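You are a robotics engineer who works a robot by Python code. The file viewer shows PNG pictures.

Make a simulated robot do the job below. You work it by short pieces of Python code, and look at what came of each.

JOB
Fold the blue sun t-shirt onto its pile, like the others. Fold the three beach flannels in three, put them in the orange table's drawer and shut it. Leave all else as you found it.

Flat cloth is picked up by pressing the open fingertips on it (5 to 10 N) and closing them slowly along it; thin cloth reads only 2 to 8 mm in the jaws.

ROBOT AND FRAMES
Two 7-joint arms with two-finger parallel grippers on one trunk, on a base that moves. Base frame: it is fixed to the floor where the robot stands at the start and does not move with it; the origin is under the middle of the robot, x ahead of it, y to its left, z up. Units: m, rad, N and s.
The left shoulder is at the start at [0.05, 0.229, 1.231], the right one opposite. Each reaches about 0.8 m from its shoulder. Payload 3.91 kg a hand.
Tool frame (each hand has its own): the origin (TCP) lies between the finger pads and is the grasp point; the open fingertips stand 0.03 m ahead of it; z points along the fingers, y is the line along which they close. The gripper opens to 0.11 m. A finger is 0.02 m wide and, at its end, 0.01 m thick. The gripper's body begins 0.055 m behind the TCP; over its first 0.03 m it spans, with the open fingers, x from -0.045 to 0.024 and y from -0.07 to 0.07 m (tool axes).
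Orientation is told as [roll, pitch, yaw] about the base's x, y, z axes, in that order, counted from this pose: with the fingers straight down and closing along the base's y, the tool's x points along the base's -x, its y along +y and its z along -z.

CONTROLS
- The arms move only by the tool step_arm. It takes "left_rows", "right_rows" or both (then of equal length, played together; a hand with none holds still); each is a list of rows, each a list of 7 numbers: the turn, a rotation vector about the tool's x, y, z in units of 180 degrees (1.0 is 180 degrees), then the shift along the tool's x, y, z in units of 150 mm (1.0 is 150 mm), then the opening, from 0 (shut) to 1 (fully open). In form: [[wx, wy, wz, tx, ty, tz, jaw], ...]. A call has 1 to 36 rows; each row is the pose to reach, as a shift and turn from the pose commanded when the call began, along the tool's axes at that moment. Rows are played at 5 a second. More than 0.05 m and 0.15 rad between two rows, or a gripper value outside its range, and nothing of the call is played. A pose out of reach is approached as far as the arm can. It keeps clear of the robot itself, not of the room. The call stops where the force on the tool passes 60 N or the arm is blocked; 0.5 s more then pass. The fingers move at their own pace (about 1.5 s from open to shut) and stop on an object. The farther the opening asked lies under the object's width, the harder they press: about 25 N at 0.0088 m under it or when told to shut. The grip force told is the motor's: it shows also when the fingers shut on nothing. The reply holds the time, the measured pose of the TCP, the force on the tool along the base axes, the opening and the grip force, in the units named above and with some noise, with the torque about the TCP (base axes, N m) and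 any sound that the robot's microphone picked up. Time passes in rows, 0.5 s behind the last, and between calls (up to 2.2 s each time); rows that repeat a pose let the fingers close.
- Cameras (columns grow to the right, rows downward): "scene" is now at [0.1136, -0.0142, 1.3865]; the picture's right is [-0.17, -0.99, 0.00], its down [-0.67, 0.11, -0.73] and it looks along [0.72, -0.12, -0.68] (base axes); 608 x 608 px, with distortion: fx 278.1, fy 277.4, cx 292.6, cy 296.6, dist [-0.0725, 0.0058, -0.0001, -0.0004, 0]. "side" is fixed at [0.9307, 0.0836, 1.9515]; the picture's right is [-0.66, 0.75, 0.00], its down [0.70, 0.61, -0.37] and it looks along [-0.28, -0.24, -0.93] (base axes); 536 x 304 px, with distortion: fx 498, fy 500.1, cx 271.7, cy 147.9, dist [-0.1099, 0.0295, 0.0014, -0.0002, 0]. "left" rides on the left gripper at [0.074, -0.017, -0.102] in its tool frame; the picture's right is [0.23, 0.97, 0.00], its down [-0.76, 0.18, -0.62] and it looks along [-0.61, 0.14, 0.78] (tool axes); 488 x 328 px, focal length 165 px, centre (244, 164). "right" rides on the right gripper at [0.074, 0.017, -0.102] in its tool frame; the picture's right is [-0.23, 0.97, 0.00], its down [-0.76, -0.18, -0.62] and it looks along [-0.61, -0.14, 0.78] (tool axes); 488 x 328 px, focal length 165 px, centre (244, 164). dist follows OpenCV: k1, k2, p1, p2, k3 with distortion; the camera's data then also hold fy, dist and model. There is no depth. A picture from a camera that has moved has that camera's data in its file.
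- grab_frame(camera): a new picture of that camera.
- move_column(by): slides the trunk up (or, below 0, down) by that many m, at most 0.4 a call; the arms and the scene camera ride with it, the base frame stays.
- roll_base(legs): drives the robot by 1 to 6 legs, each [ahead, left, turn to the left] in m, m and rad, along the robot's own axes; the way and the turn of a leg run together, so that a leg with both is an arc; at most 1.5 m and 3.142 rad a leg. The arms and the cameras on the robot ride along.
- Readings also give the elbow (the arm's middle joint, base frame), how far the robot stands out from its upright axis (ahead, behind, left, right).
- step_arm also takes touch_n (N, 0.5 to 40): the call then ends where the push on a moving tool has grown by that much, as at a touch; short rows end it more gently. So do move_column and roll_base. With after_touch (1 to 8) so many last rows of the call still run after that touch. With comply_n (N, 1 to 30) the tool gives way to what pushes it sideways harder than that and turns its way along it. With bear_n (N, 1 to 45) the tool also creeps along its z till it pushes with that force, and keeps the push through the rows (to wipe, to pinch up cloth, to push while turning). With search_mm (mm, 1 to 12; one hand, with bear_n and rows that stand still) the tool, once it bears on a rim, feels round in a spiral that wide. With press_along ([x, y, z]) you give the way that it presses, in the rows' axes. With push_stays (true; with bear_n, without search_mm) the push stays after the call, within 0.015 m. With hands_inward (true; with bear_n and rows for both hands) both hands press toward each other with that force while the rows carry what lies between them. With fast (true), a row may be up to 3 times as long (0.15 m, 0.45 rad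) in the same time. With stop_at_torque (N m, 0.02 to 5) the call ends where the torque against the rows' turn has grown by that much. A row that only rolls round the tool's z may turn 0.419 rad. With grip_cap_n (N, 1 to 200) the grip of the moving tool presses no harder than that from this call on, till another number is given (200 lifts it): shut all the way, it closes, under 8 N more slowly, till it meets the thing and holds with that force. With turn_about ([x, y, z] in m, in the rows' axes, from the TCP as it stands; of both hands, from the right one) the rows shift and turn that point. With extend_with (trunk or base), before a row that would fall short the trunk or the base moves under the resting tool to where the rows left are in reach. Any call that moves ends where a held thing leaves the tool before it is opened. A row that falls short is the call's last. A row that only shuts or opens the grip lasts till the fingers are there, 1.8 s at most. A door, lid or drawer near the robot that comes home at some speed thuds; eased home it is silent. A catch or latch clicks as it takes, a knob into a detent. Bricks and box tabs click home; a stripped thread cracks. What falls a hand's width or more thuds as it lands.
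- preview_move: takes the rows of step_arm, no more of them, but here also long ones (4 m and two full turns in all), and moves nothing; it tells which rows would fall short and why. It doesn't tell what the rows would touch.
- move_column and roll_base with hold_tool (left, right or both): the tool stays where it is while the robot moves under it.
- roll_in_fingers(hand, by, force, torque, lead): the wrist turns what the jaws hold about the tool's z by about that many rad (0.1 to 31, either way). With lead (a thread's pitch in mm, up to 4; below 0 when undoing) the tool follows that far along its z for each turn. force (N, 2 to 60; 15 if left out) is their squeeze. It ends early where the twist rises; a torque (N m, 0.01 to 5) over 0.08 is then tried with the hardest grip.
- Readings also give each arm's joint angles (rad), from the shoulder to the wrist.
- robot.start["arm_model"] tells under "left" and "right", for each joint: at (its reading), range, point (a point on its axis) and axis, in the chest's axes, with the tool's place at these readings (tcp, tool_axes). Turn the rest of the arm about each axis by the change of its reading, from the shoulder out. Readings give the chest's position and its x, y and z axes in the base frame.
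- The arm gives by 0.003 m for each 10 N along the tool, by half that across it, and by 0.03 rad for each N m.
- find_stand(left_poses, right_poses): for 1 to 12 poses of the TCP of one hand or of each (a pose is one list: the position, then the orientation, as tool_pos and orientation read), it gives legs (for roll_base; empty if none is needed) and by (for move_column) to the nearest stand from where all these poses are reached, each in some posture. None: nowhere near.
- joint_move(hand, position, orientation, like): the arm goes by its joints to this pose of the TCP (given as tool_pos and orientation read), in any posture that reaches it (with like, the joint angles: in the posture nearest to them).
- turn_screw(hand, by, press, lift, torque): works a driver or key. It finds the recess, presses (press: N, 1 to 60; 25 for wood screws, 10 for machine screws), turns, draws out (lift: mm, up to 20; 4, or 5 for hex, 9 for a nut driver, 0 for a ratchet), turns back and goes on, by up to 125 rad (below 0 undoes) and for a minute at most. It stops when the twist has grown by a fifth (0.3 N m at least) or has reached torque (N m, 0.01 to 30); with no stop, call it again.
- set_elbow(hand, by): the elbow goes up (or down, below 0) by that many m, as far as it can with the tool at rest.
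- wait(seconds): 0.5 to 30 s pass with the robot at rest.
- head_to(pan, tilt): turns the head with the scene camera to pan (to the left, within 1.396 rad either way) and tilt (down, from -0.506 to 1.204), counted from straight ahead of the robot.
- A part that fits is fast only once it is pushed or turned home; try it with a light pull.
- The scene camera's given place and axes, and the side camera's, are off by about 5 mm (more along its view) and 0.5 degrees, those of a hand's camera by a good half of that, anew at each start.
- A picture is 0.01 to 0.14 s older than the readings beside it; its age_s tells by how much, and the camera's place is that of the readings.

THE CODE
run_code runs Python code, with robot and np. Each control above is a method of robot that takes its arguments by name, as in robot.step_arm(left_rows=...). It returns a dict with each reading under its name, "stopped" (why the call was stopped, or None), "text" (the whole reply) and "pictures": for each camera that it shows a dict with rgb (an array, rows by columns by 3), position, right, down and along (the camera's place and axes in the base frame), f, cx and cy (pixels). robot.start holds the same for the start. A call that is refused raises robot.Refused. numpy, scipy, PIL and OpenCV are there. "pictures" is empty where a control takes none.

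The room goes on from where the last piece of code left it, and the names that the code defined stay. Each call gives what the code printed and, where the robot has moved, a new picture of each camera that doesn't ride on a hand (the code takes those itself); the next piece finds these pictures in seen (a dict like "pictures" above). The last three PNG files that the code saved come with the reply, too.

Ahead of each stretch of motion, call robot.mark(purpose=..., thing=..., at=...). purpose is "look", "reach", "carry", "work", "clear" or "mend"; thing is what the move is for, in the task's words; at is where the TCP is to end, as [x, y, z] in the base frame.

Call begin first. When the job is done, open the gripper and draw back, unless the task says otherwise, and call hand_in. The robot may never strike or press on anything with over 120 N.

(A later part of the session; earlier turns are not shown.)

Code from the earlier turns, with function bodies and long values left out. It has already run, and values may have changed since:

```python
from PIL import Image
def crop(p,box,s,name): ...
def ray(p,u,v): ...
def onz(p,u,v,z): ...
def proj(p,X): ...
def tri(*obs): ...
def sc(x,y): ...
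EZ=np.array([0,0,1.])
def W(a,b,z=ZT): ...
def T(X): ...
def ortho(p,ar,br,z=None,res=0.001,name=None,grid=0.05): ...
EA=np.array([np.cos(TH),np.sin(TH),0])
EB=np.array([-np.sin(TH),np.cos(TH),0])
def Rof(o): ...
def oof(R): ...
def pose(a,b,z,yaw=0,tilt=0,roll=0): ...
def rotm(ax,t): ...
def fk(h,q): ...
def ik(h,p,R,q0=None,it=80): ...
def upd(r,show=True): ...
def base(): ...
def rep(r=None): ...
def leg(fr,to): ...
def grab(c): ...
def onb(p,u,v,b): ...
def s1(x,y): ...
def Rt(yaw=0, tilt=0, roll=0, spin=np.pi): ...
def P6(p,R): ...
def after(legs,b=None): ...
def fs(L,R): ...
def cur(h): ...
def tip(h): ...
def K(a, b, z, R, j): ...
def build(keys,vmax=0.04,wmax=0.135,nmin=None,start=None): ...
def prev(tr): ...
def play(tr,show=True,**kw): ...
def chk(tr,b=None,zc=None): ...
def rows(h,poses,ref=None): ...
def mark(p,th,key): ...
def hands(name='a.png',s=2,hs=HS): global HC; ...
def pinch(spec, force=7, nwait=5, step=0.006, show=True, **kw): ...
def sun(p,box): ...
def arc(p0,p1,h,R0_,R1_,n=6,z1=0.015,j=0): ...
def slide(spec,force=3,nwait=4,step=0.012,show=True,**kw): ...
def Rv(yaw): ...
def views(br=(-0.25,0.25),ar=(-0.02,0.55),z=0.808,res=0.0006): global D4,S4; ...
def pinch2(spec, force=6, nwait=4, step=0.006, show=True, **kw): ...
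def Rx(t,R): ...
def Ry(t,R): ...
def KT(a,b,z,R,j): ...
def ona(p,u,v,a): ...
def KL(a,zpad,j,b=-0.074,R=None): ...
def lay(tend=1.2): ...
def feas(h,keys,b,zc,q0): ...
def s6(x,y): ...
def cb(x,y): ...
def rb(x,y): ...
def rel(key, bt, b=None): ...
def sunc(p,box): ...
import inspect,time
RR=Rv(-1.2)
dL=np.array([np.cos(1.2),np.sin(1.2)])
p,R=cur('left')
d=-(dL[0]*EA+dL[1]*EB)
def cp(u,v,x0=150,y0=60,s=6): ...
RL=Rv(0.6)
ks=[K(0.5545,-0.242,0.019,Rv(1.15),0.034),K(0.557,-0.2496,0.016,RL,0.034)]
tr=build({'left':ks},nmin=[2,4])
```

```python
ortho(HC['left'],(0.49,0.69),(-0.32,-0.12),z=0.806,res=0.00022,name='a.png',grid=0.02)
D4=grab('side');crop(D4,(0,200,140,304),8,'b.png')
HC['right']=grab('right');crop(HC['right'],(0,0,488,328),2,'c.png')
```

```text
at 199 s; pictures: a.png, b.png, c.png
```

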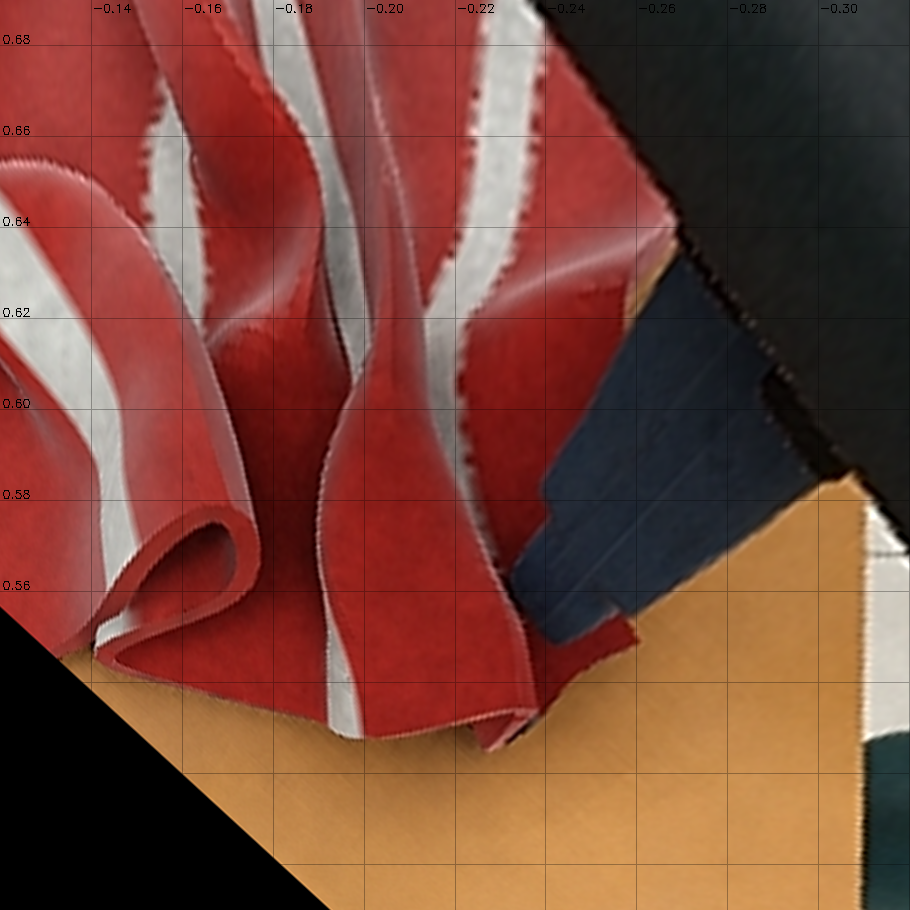

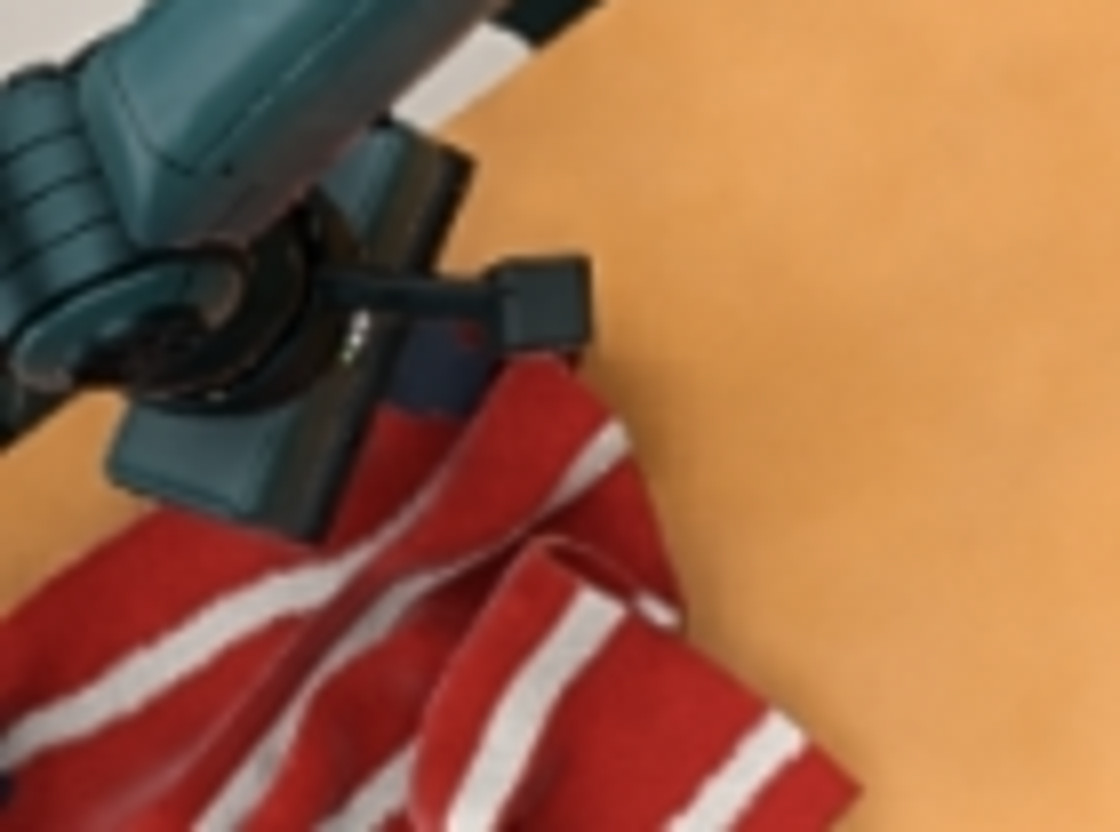

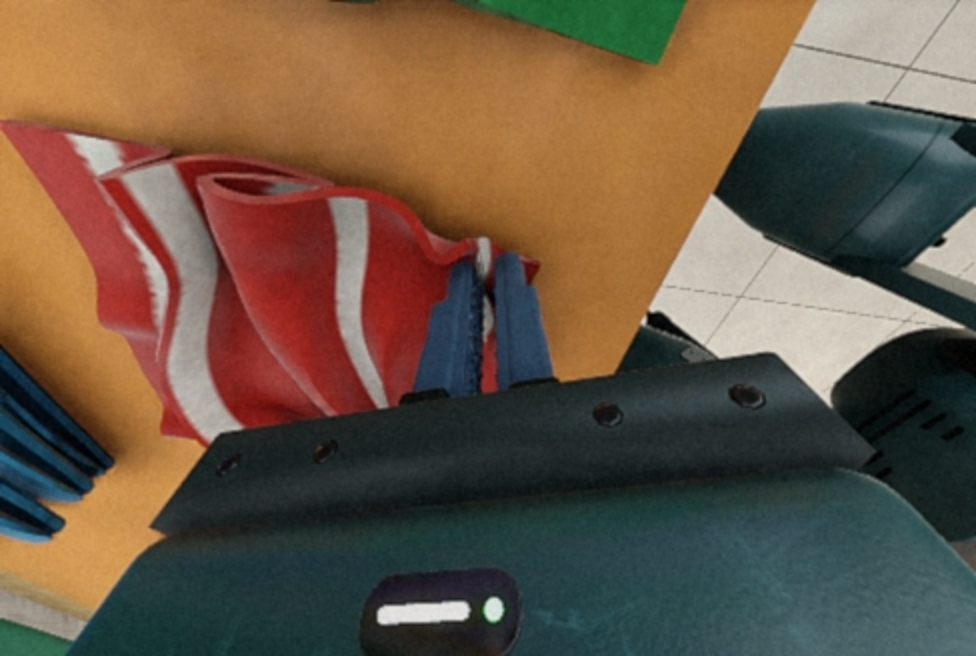

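```python
mark('mend','red beach flannel',K(0.533,-0.286,0.0,RL,0))
r=slide({'left':(-0.030,-0.042)},force=6,nwait=1,step=0.012)
print(tip('left'))
HC['left']=grab('left')
ortho(HC['left'],(0.47,0.67),(-0.34,-0.14),z=0.806,res=0.00022,name='a.png',grid=0.02)
D4=grab('side');crop(D4,(0,200,140,304),8,'b.png')
```

```text
t 201.0 stopped None base [ 0.639 -0.56   1.568] chest z 1.1511
  left [ 0.5344 -0.2867  0.8353] F [4.0, 1.6, 7.0] w 0.0 g 15.6 q [ 1.69  0.5  -2.2   2.31 -1.9   1.08  2.46]
  right [ 0.7327 -0.2419  0.8319] F [-0.6, -1.5, 6.7] w 0.0075 g 3.6 q [ 1.57  0.52 -2.04  2.14 -1.84  1.18  2.87]
  > left joints allow a turn about the tool's z of: [5.585, -0.698]
[ 0.5344579  -0.28658499  0.80530012]
at 201 s; pictures: scene, side, a.png, b.png
```

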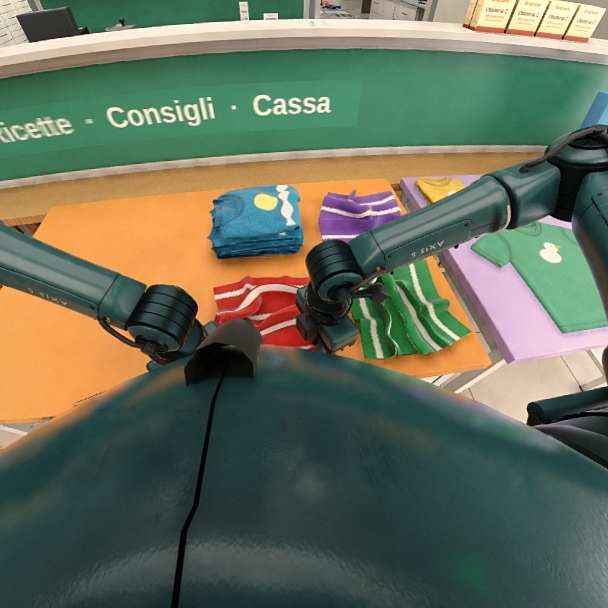

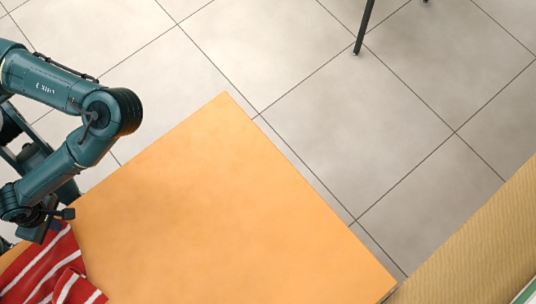

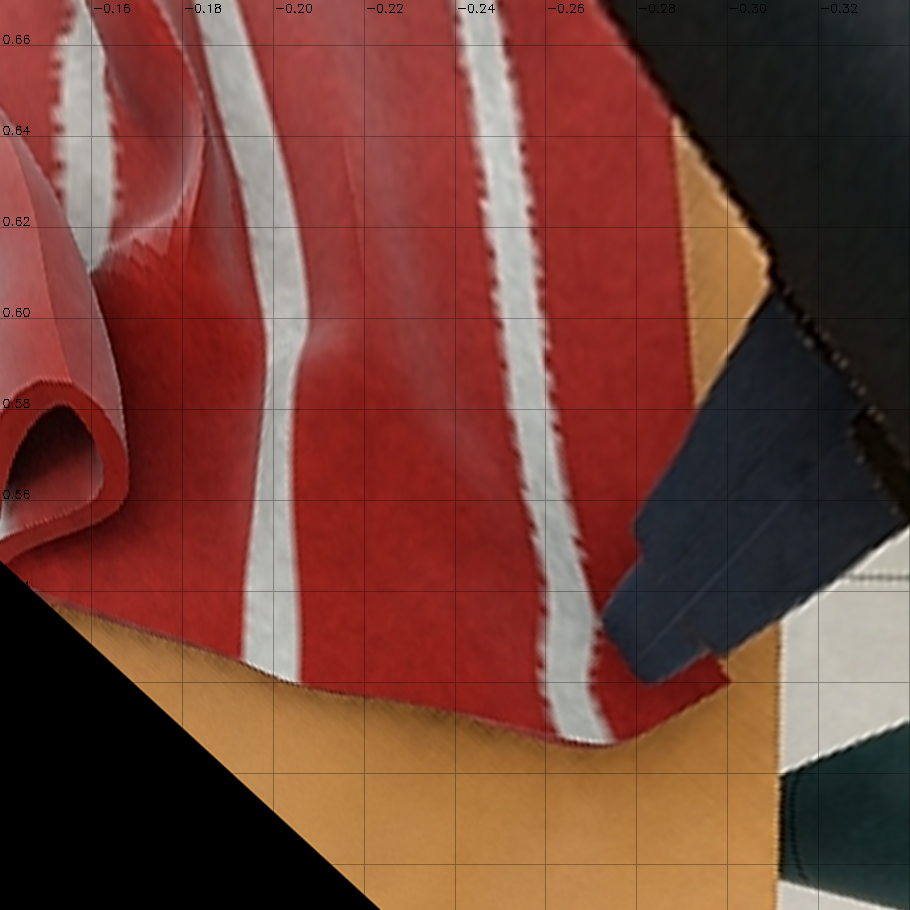

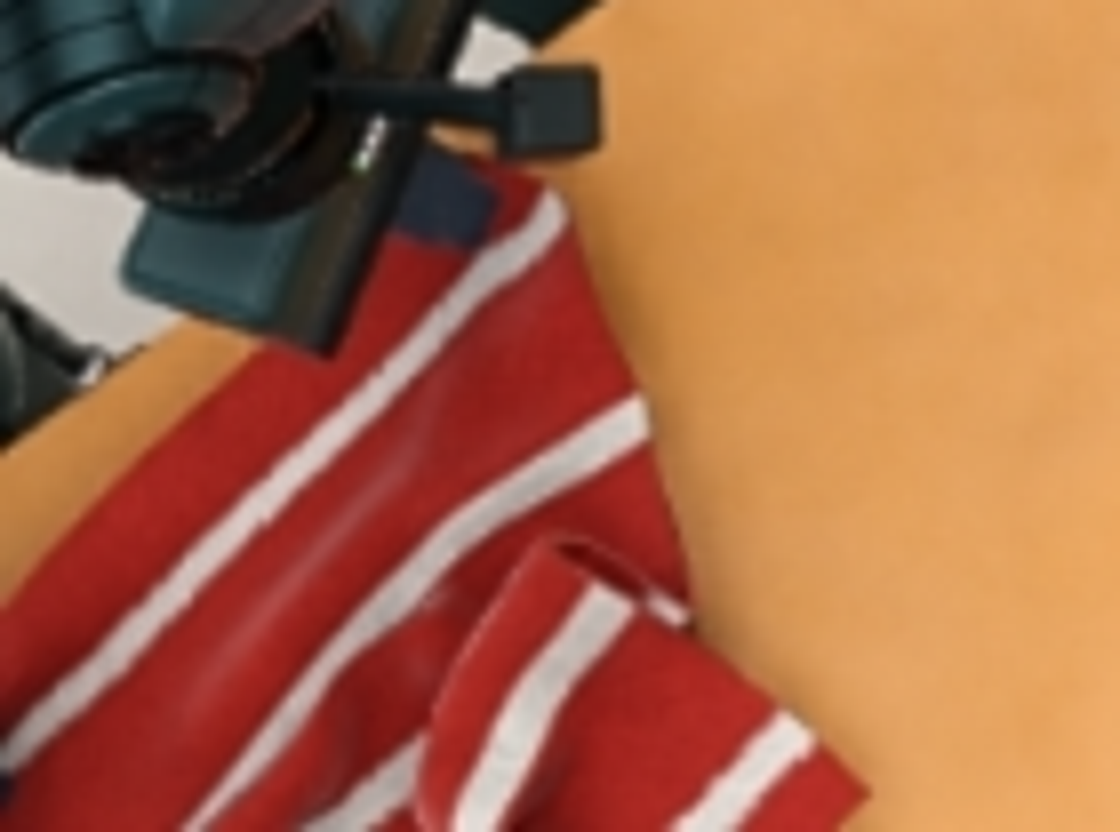

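```python
RL=Rv(1.1)
mark('mend','red beach flannel',K(0.54,-0.253,0.0,RL,0))
ks=[K(0.5345,-0.285,0.011,Rv(0.65),0.004),K(0.536,-0.265,0.012,RL,0.046)]
tr=build({'left':ks},nmin=[1,4]);chk(tr);play(tr,show=False)
r=pinch2({'left':([0,0,-0.010],0.046,[0.004,0.011])},force=8)
hands('a.png',2,hs=['left'])
crop(HC['left'],(150,60,330,195),6,'a.png')
```

```text
left err 0.0002 at 4 wrist dist 0.281 0.298 
  qmin [ 1.67  0.51 -2.18  2.26 -1.87  1.1   2.5 ] qmax [ 1.71  0.53 -2.13  2.32 -1.83  1.13  2.86]
t 205.5 stopped None base [ 0.639 -0.56   1.568] chest z 1.151
  left [ 0.5383 -0.2567  0.8367] F [-0.6, -2.2, 9.0] w 0.0075 g 17.5 q [ 1.63  0.54 -2.11  2.21 -1.84  1.14  2.82]
  right [ 0.7326 -0.2419  0.8318] F [0.0, -1.3, 7.2] w 0.0075 g 3.4 q [ 1.57  0.52 -2.04  2.14 -1.84  1.18  2.87]
  > left joints allow a turn about the tool's z of: [5.934, -0.175]
left tip [ 0.5382 -0.2568  0.8067]
at 206 s; pictures: scene, side, a.png
```

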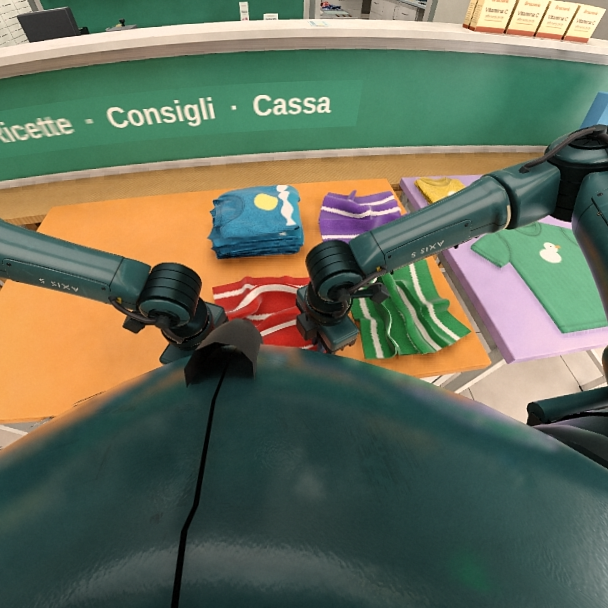

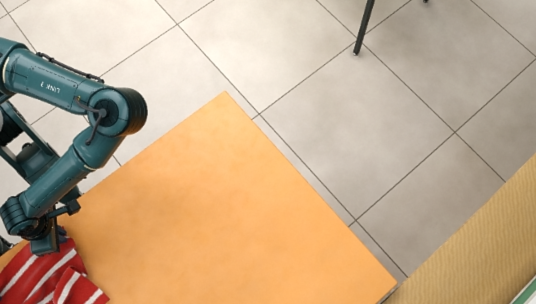

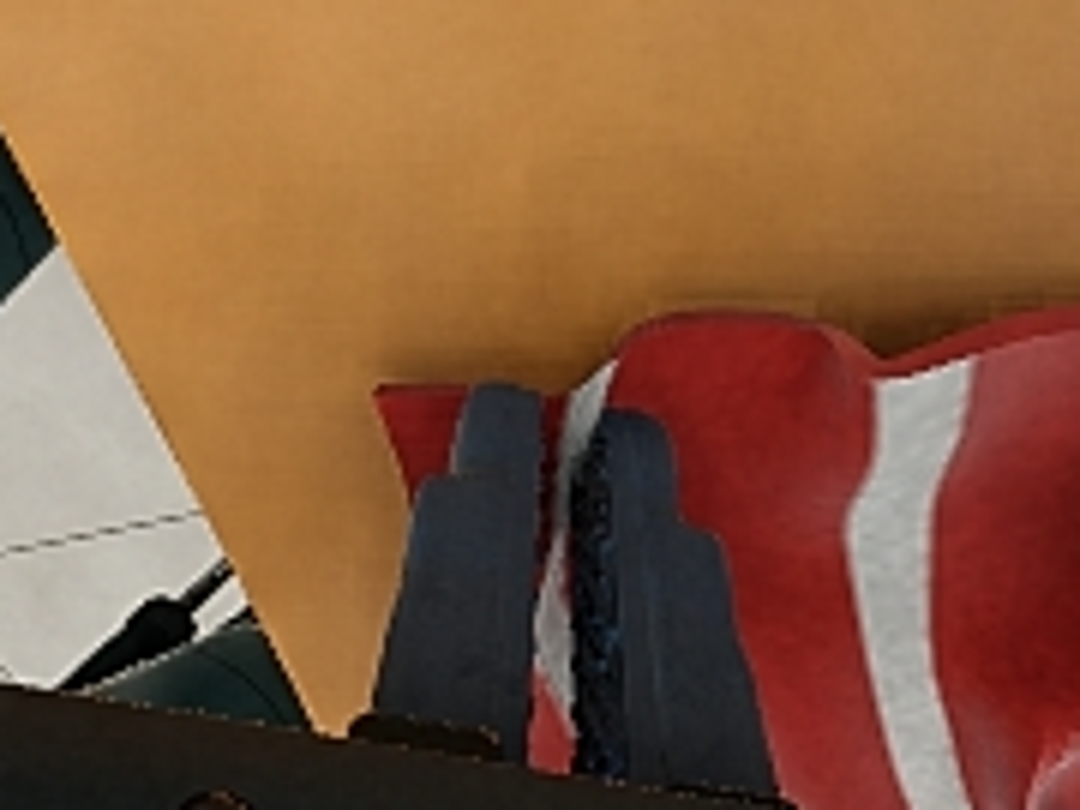

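```python
AL,AR=0.535,0.735
def two(b,z,t,aL=None,aR=None,dz=0,j=0):
    return (KT(AL if aL is None else aL,b,z+0.002+dz,Rx(t,RL),j),KT(AR if aR is None else aR,b,z-0.002,Rx(t,RR),j))
def keys2(lst): 
    ks=[two(*x) for x in lst];return {'left':[k[0] for k in ks],'right':[k[1] for k in ks]}
for t in (0.0,0.2,0.35,0.5):
    tr=build(keys2([(-0.245,0.06,0.0),(-0.20,0.2,t*0.6),(-0.11,0.35,t)]),vmax=0.035)
    print(t);chk(tr)
prev(tr)
```

```text
0.0
left err 0.0 at 11 wrist dist 0.299 0.475 
  qmin [ 1.7   0.47 -2.06  1.49 -1.75  1.17  2.15] qmax [ 2.16  0.63 -1.68  2.25 -1.06  1.77  2.79]
right err 0.0 at 11 wrist dist 0.302 0.477 
  qmin [ 1.63  0.44 -2.    1.49 -1.77  1.22  2.28] qmax [ 2.1   0.61 -1.61  2.24 -1.1   1.79  2.87]
0.2
left err 0.0 at 11 wrist dist 0.296 0.437 
  qmin [ 1.7   0.53 -2.06  1.68 -1.75  1.17  2.25] qmax [ 2.2   0.64 -1.67  2.26 -1.19  1.65  2.79]
right err 0.0 at 11 wrist dist 0.297 0.438 
  qmin [ 1.63  0.51 -2.    1.67 -1.77  1.22  2.38] qmax [ 2.14  0.61 -1.61  2.26 -1.23  1.68  2.87]
0.35
left err 0.0 at 0 wrist dist 0.289 0.406 
  qmin [ 1.7   0.56 -2.06  1.82 -1.75  1.17  2.33] qmax [ 2.24  0.65 -1.68  2.29 -1.3   1.57  2.79]
right err 0.0 at 0 wrist dist 0.29 0.408 
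  qmin [ 1.63  0.55 -2.    1.81 -1.77  1.22  2.46] qmax [ 2.17  0.62 -1.61  2.28 -1.34  1.61  2.87]
0.5
left err 0.0 at 0 wrist dist 0.278 0.376 
  qmin [ 1.7   0.56 -2.06  1.95 -1.75  1.17  2.43] qmax [ 2.26  0.65 -1.69  2.33 -1.43  1.51  2.79]
right err 0.0 at 2 wrist dist 0.281 0.378 
  qmin [ 1.63  0.55 -2.    1.94 -1.77  1.22  2.55] qmax [ 2.2   0.62 -1.62  2.32 -1.46  1.55  2.91]
12 rows: every row is in reach
at 206 s; pictures: scene, side
```

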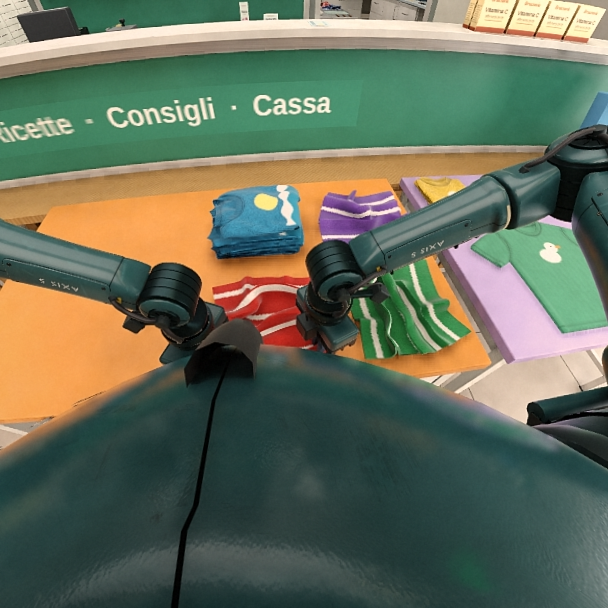

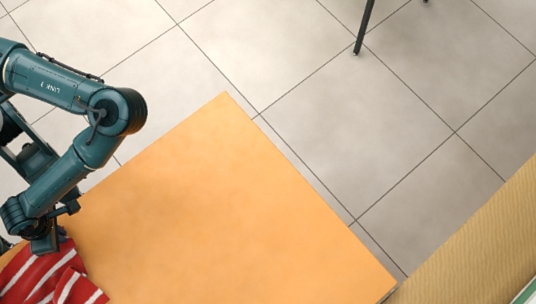

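```python
ks=keys2([(-0.245,0.06,0.0,0.536,0.733),(-0.19,0.2,0.0,0.533,0.731),(-0.10,0.35,0.0,0.53,0.73)])
mark('work','red beach flannel',ks['left'][-1])
tr=build(ks,vmax=0.03,nmin=[3,5,7]);r=play(tr)
hands('a.png',2)
S4=grab('scene');crop(S4,(150,120,450,400),4,'b.png')
D4=grab('side');crop(D4,(0,104,268,304),4,'c.png')
```

```text
t 209.2 stopped None base [ 0.639 -0.56   1.568] chest z 1.1506
  left [ 0.5307 -0.0989  1.1829] F [0.7, 0.2, -0.5] w 0.0037 g 25.6 q [ 2.13  0.47 -1.67  1.46 -1.09  1.78  2.12]
  right [ 0.7291 -0.0984  1.1794] F [-1.3, 0.2, -0.2] w 0.0044 g 25.3 q [ 2.08  0.4  -1.6   1.42 -1.13  1.81  2.27]
  > left joints allow a turn about the tool's z of: [5.061, -1.222] | right joints allow a turn about the tool's z of: [1.222, -5.236]
at 211 s; pictures: scene, side, a.png, b.png, c.png
```

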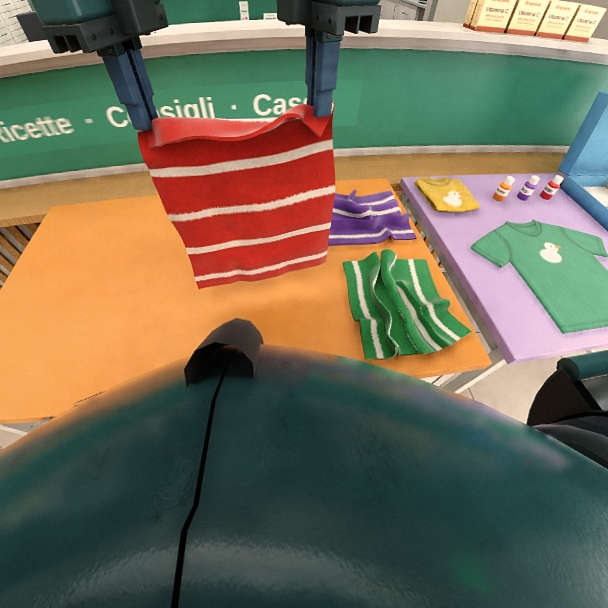

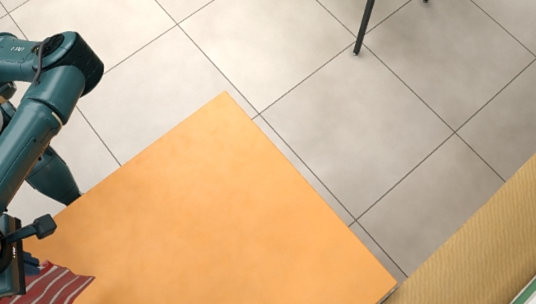

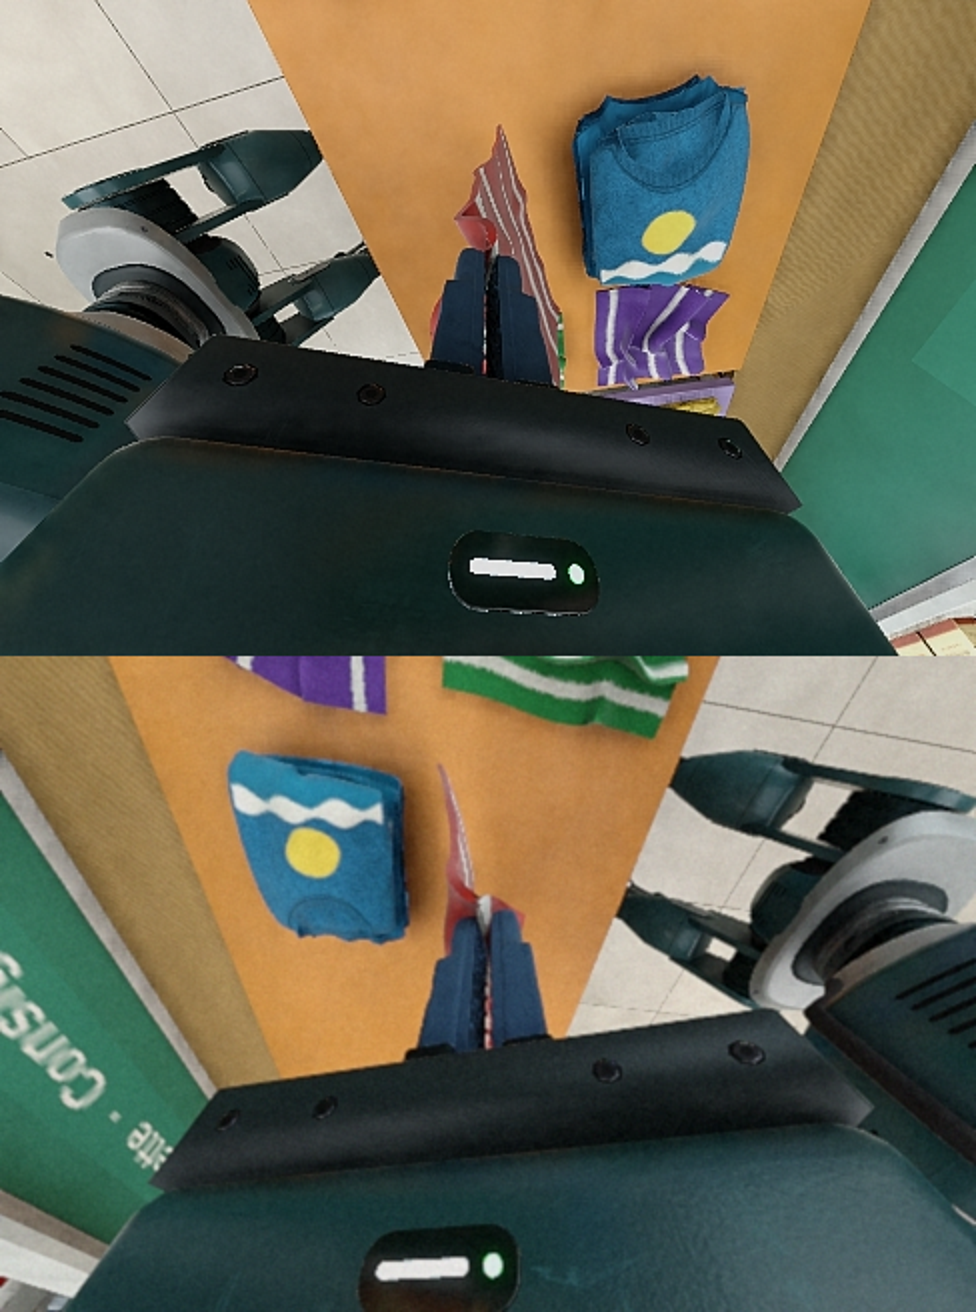

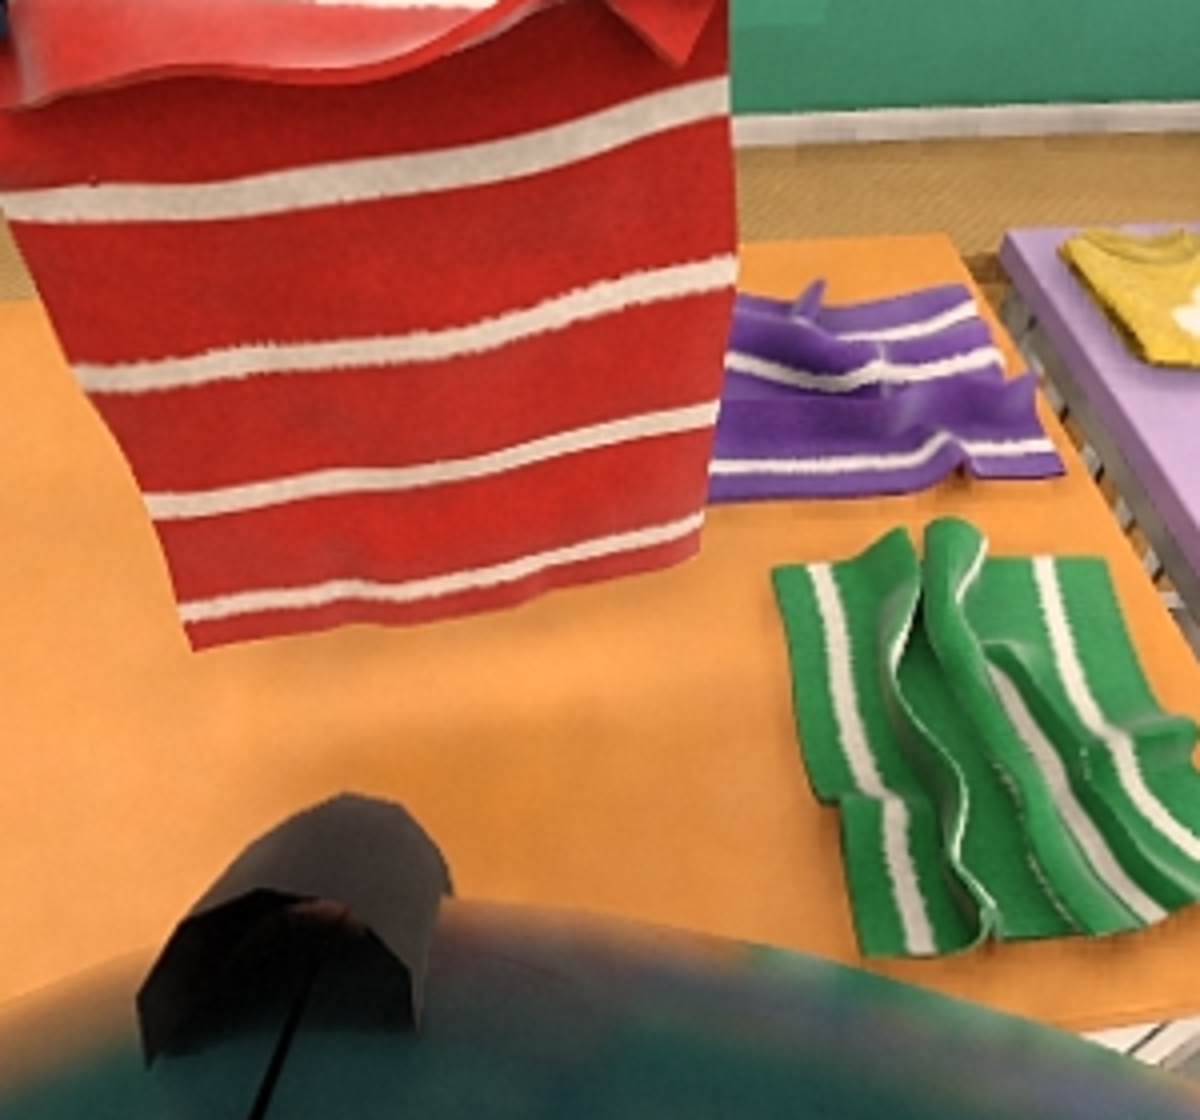

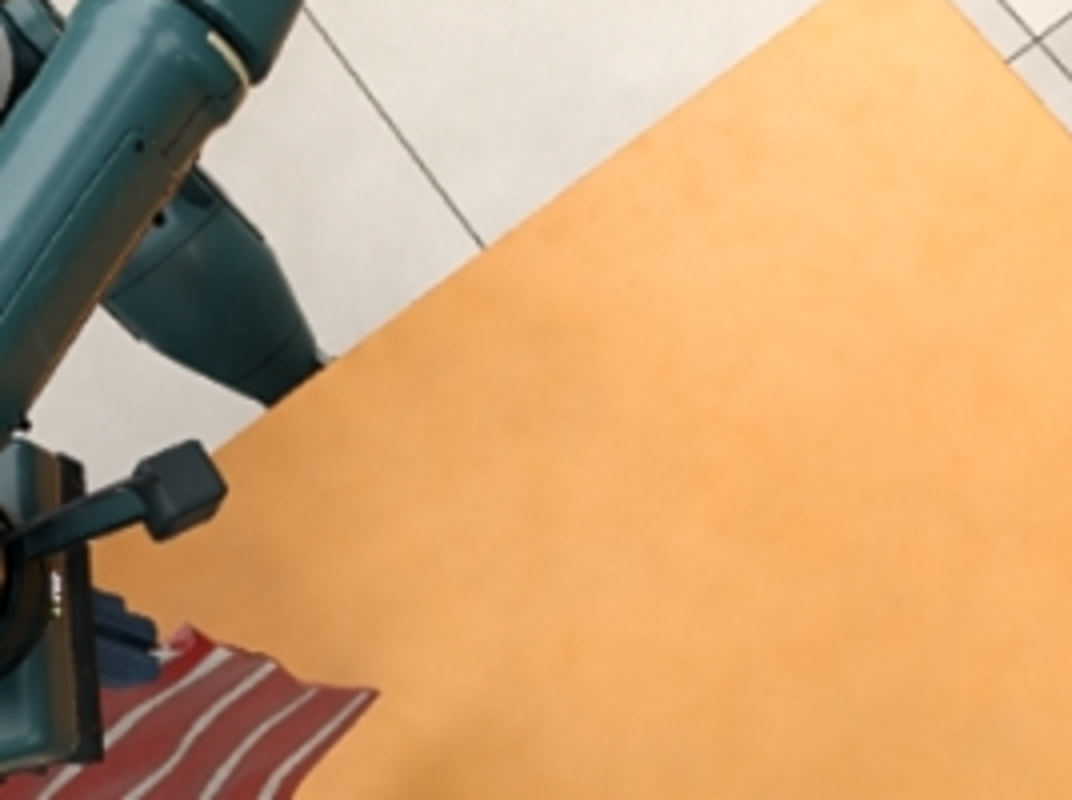

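```python
S4=grab('scene');D4=grab('side');hands('a.png',3)
crop(S4,(120,80,360,320),5,'b.png');crop(D4,(0,234,120,304),8,'c.png')
```

```text
at 213 s; pictures: a.png, b.png, c.png
```

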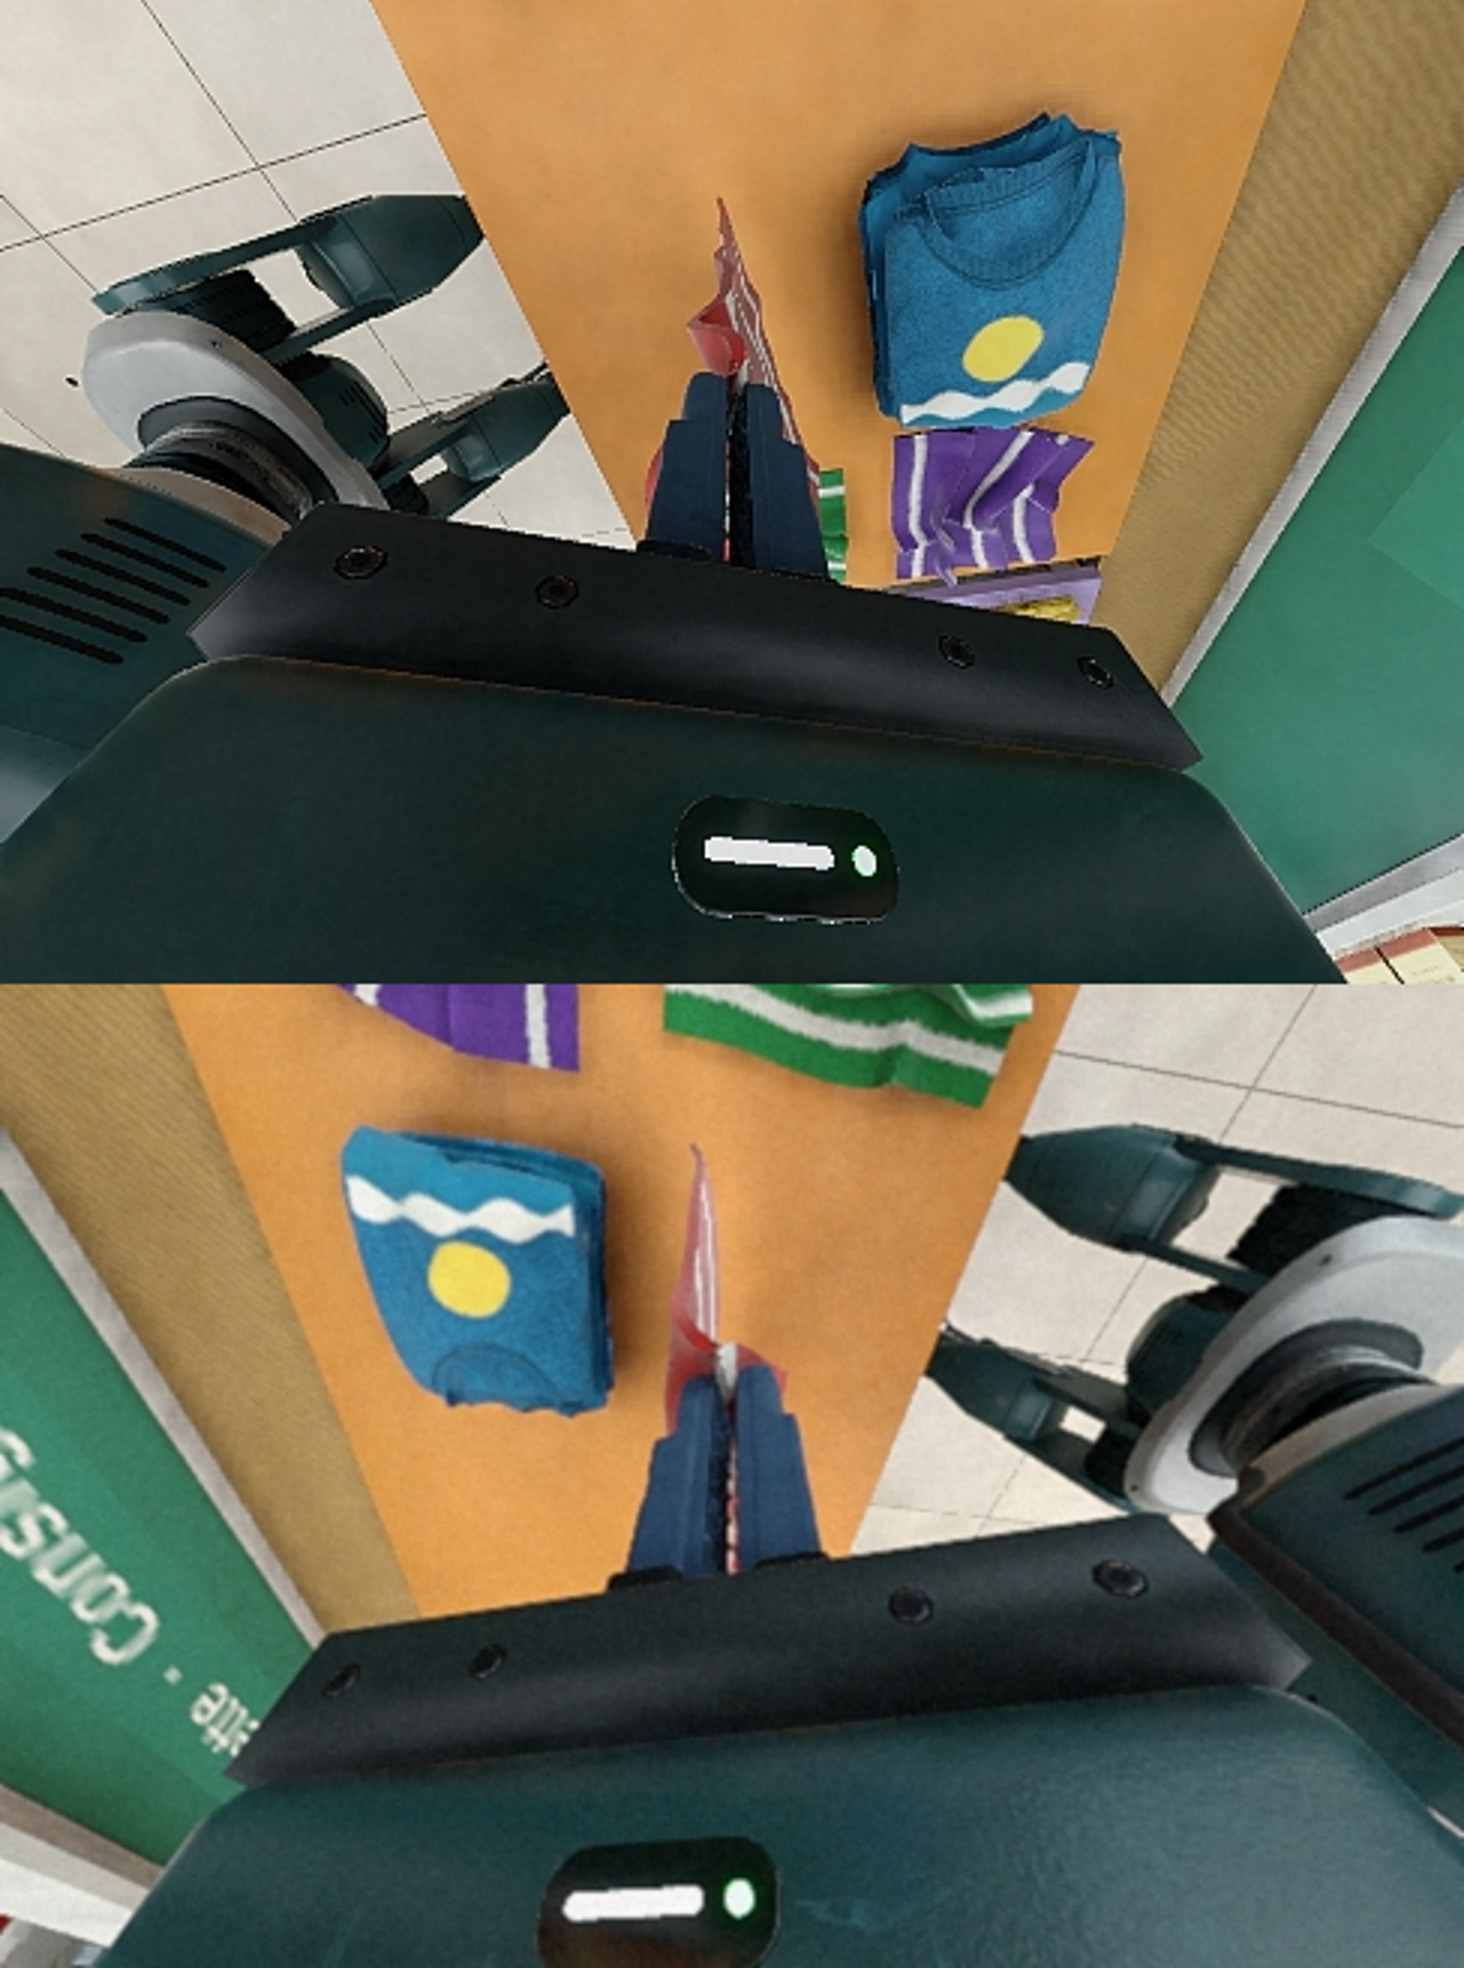

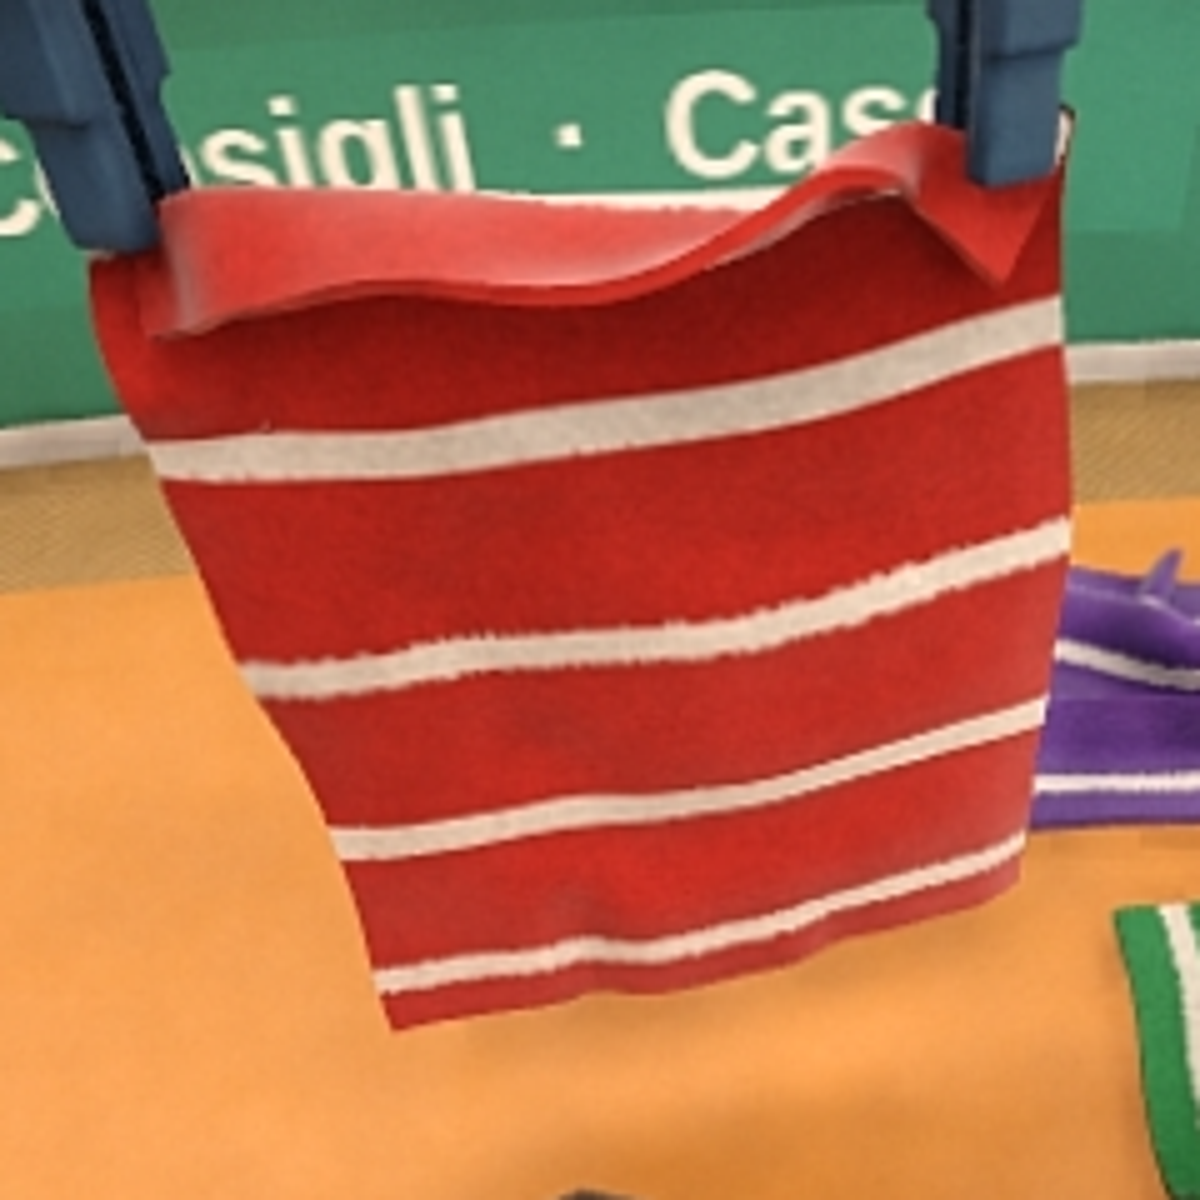

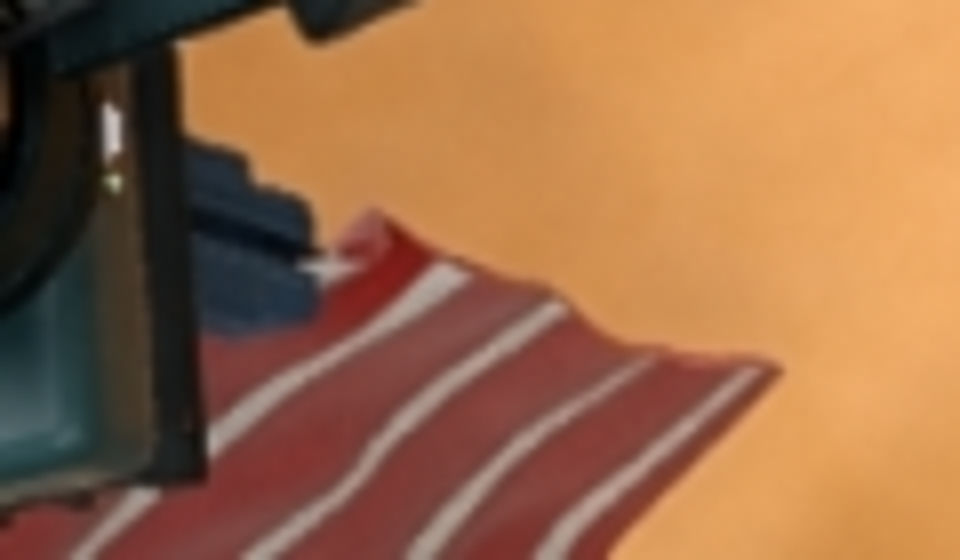

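```python
def s5(u,v): return (S4,120+u/5,80+v/5)
def d8(u,v): return (D4,u/8,234+v/8)
def show(x):
    x=x[0] if isinstance(x,tuple) else x
    return T(x).round(4)
print('BL',show(tri(s5(393,1031),d8(784,371),(HC['left'],720/3,197/3))), show(tri(s5(393,1031),d8(784,371))))
print('BR',show(tri(s5(1018,885),(HC['right'],694/3,(1143-984)/3))))
for s,d in [((378,983),(750,368)),((335,843),(648,358)),((246,680),(558,303)),((153,460),(455,268))]:
    print('stripe',show(tri(s5(*s),d8(*d))))
for uv in [(1060,320),(1069,535),(1046,712),(1024,845),(1018,885)]:
    print('R',T(onb(*s5(*uv),-0.095)).round(4))
for uv in [(153,460),(246,680),(335,843),(378,983),(393,1031)]:
    print('L',T(onb(*s5(*uv),-0.095)).round(4))
print(tip('left'),tip('right'))
print('tipL',T(onb(*s5(120,250),-0.11)).round(4),'tipR',T(onb(*s5(1015,182),-0.11)).round(4))
```

```text
BL [ 0.5103 -0.1032  0.8621] [ 0.5096 -0.1034  0.8618]
BR [ 0.7669 -0.067   0.8711]
stripe [ 0.5111 -0.1014  0.8888]
stripe [ 0.5158 -0.0979  0.9587]
stripe [ 0.5101 -0.0987  1.0288]
stripe [ 0.5081 -0.0945  1.0983]
R [0.147  0.0256 1.1179]
R [0.1567 0.0272 1.053 ]
R [0.1567 0.0272 0.9859]
R [0.1549 0.0269 0.9237]
R [0.1546 0.0269 0.9024]
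L [-0.0912 -0.0133  1.0982]
L [-0.0911 -0.0133  1.0256]
L [-0.0849 -0.0123  0.9555]
L [-0.0906 -0.0132  0.8811]
L [-0.0929 -0.0136  0.8512]
[ 0.53068248 -0.09896558  1.15290006] [ 0.72923481 -0.09852117  1.14940043]
tipL [-0.0713 -0.0252  1.1572] tipR [0.1313 0.0079 1.1583]
at 213 s; pictures: none, as the robot has not moved
```

```python
from PIL import ImageDraw
def simlay(paths,Lh=0.29,Lgs=None,mu=0.6,mus=0.6,n=30,th=0.004,v=0.10,tail=0.8,nsnap=14):
    # batched 2D heavy elastica; paths: list of arrays (k,2) of hand (b,z) passed at speed v
    B=len(paths);ds=Lh/(n-1);g=9.81;m=ds
    Lgs=np.broadcast_to(0.015 if Lgs is None else Lgs,B)[:,None];EI=g*Lgs**3
    dt=1.2e-4;ks=m*0.22/dt**2*0.5;kc=m*0.1/dt**2*0.25
    ts=[np.r_[0,np.cumsum(np.linalg.norm(np.diff(p,axis=0),axis=1))]/v for p in paths];Tt=max(t[-1] for t in ts)+tail
    N=int(Tt/dt);tt=np.arange(N)*dt
    Hs=np.stack([np.stack([np.interp(tt,t,p[:,0]),np.interp(tt,t,p[:,1])],1) for t,p in zip(ts,paths)],1)
    X=Hs[0][:,None,:]+np.stack([np.zeros(n),-ds*np.arange(n)],1)[None];V=np.zeros_like(X);snaps=[]
    I,J=np.meshgrid(np.arange(n),np.arange(n-1),indexing='ij');ok=(I-J>2)|(J-I>1)
    for k in range(N):
        E=X[:,1:]-X[:,:-1];l=np.sqrt((E**2).sum(-1));U=E/l[...,None];dV=V[:,1:]-V[:,:-1]
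        f=(ks*(l-ds)+0.15*m/dt*(dV*U).sum(-1))[...,None]*U
        Nn=np.stack([-U[...,1],U[...,0]],-1)
        Up=np.concatenate([np.broadcast_to([0,-1.],(B,1,2)),U[:,:-1]],1)
        ang=np.arctan2(Up[...,0]*U[...,1]-Up[...,1]*U[...,0],(Up*U).sum(-1))
        M=EI*ang/ds;M[:,0]*=0.5
        Q=(M-np.concatenate([M[:,1:],np.zeros((B,1))],1))/l
        f=f+Q[...,None]*Nn
        F=np.zeros_like(X);F[:,:-1]+=f;F[:,1:]-=f;F[...,1]-=m*g;F-=6*m*V
        pen=np.maximum(0,th/2-X[...,1]);fn=np.maximum(0,kc*pen-(pen>0)*0.05*m/dt*V[...,1]);F[...,1]+=fn
        F[...,0]-=np.clip(0.4*m/dt*V[...,0],-mu*fn,mu*fn)
        if k%40==0:
            D=X[:,:,None]-0.5*(X[:,None,1:]+X[:,None,:-1]);bb,ii,jj=np.nonzero(((D**2).sum(-1)<(0.5*ds+th+0.002)**2)&ok)
        if len(bb):
            A=X[bb,jj];u=U[bb,jj];s=np.clip(((X[bb,ii]-A)*u).sum(-1)/ds,0,1)[:,None];d=X[bb,ii]-A-s*ds*u;dn=np.sqrt((d**2).sum(-1))+1e-9;nn=d/dn[:,None]
            pe=np.maximum(0,th-dn);vr=V[bb,ii]-(1-s)*V[bb,jj]-s*V[bb,jj+1];vn=(vr*nn).sum(-1)
            fn=np.maximum(0,0.5*kc*pe-(pe>0)*0.02*m/dt*vn);tn=np.stack([-nn[:,1],nn[:,0]],1)
            fc=fn[:,None]*nn-np.clip(0.08*m/dt*(vr*tn).sum(-1),-mus*fn,mus*fn)[:,None]*tn
            np.add.at(F,(bb,ii),fc);np.add.at(F,(bb,jj),-(1-s)*fc);np.add.at(F,(bb,jj+1),-s*fc)
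        V+=F/m*dt;V[:,0]=(Hs[min(k+1,N-1)]-Hs[k])/dt;X+=V*dt
        if k%(N//nsnap)==0: snaps.append(X.copy())
    snaps.append(X.copy());return np.array(snaps)
def drawsim(sn,name='a.png',b0=-0.12,b1=0.12,z1=0.2,s=1600):
    B=sn.shape[1];w=int((b1-b0)*s);h=int(z1*s);nc=min(B,3);im=Image.new('RGB',(w*nc,(h+10)*int(np.ceil(B/nc))),'white');d=ImageDraw.Draw(im)
    for i in range(B):
        ox,oy=(i%nc)*w,(i//nc)*(h+10)
        for x in np.arange(-0.1,0.101,0.05): d.line([(ox+(x-b0)*s,oy),(ox+(x-b0)*s,oy+h)],fill=(220,220,220))
        for k,X in enumerate(sn[:,i]):
            P=[(ox+(p[0]-b0)*s,oy+h-min(p[1],z1)*s) for p in X];last=k==len(sn)-1
            d.line(P,fill=(255,0,0) if last else (120,150,220),width=3 if last else 1)
    im.save(name)
def zpath(Lh,w=0.11,drag=0.02,o1=0.02,o2=0.02,z1=None,z2=None,e=0.0):
    z1=Lh-0.115 if z1 is None else z1;z2=Lh-0.23 if z2 is None else z2
    return np.array([[w/2+drag,Lh+0.01],[w/2+drag-0.02,Lh-0.008],[-w/2-o1+0.005,z1+0.012],[-w/2-o1,z1],[-w/2-o1+0.005,z1-0.012],[w/2+o2-0.005,z2+0.01],[w/2+o2,z2],[w/2-0.03,0.035],[w/2-0.05+e,0.016]])
t0=time.time()
P=[zpath(0.29,o1=o,o2=o2) for o,o2 in ((0.0,0.0),(0.015,0.01),(0.03,0.02))]*2
sn=simlay(P,Lgs=[0.012]*3+[0.019]*3,v=0.13);drawsim(sn);print(time.time()-t0)
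```

```text
8.833841562271118
at 213 s; pictures: a.png
```

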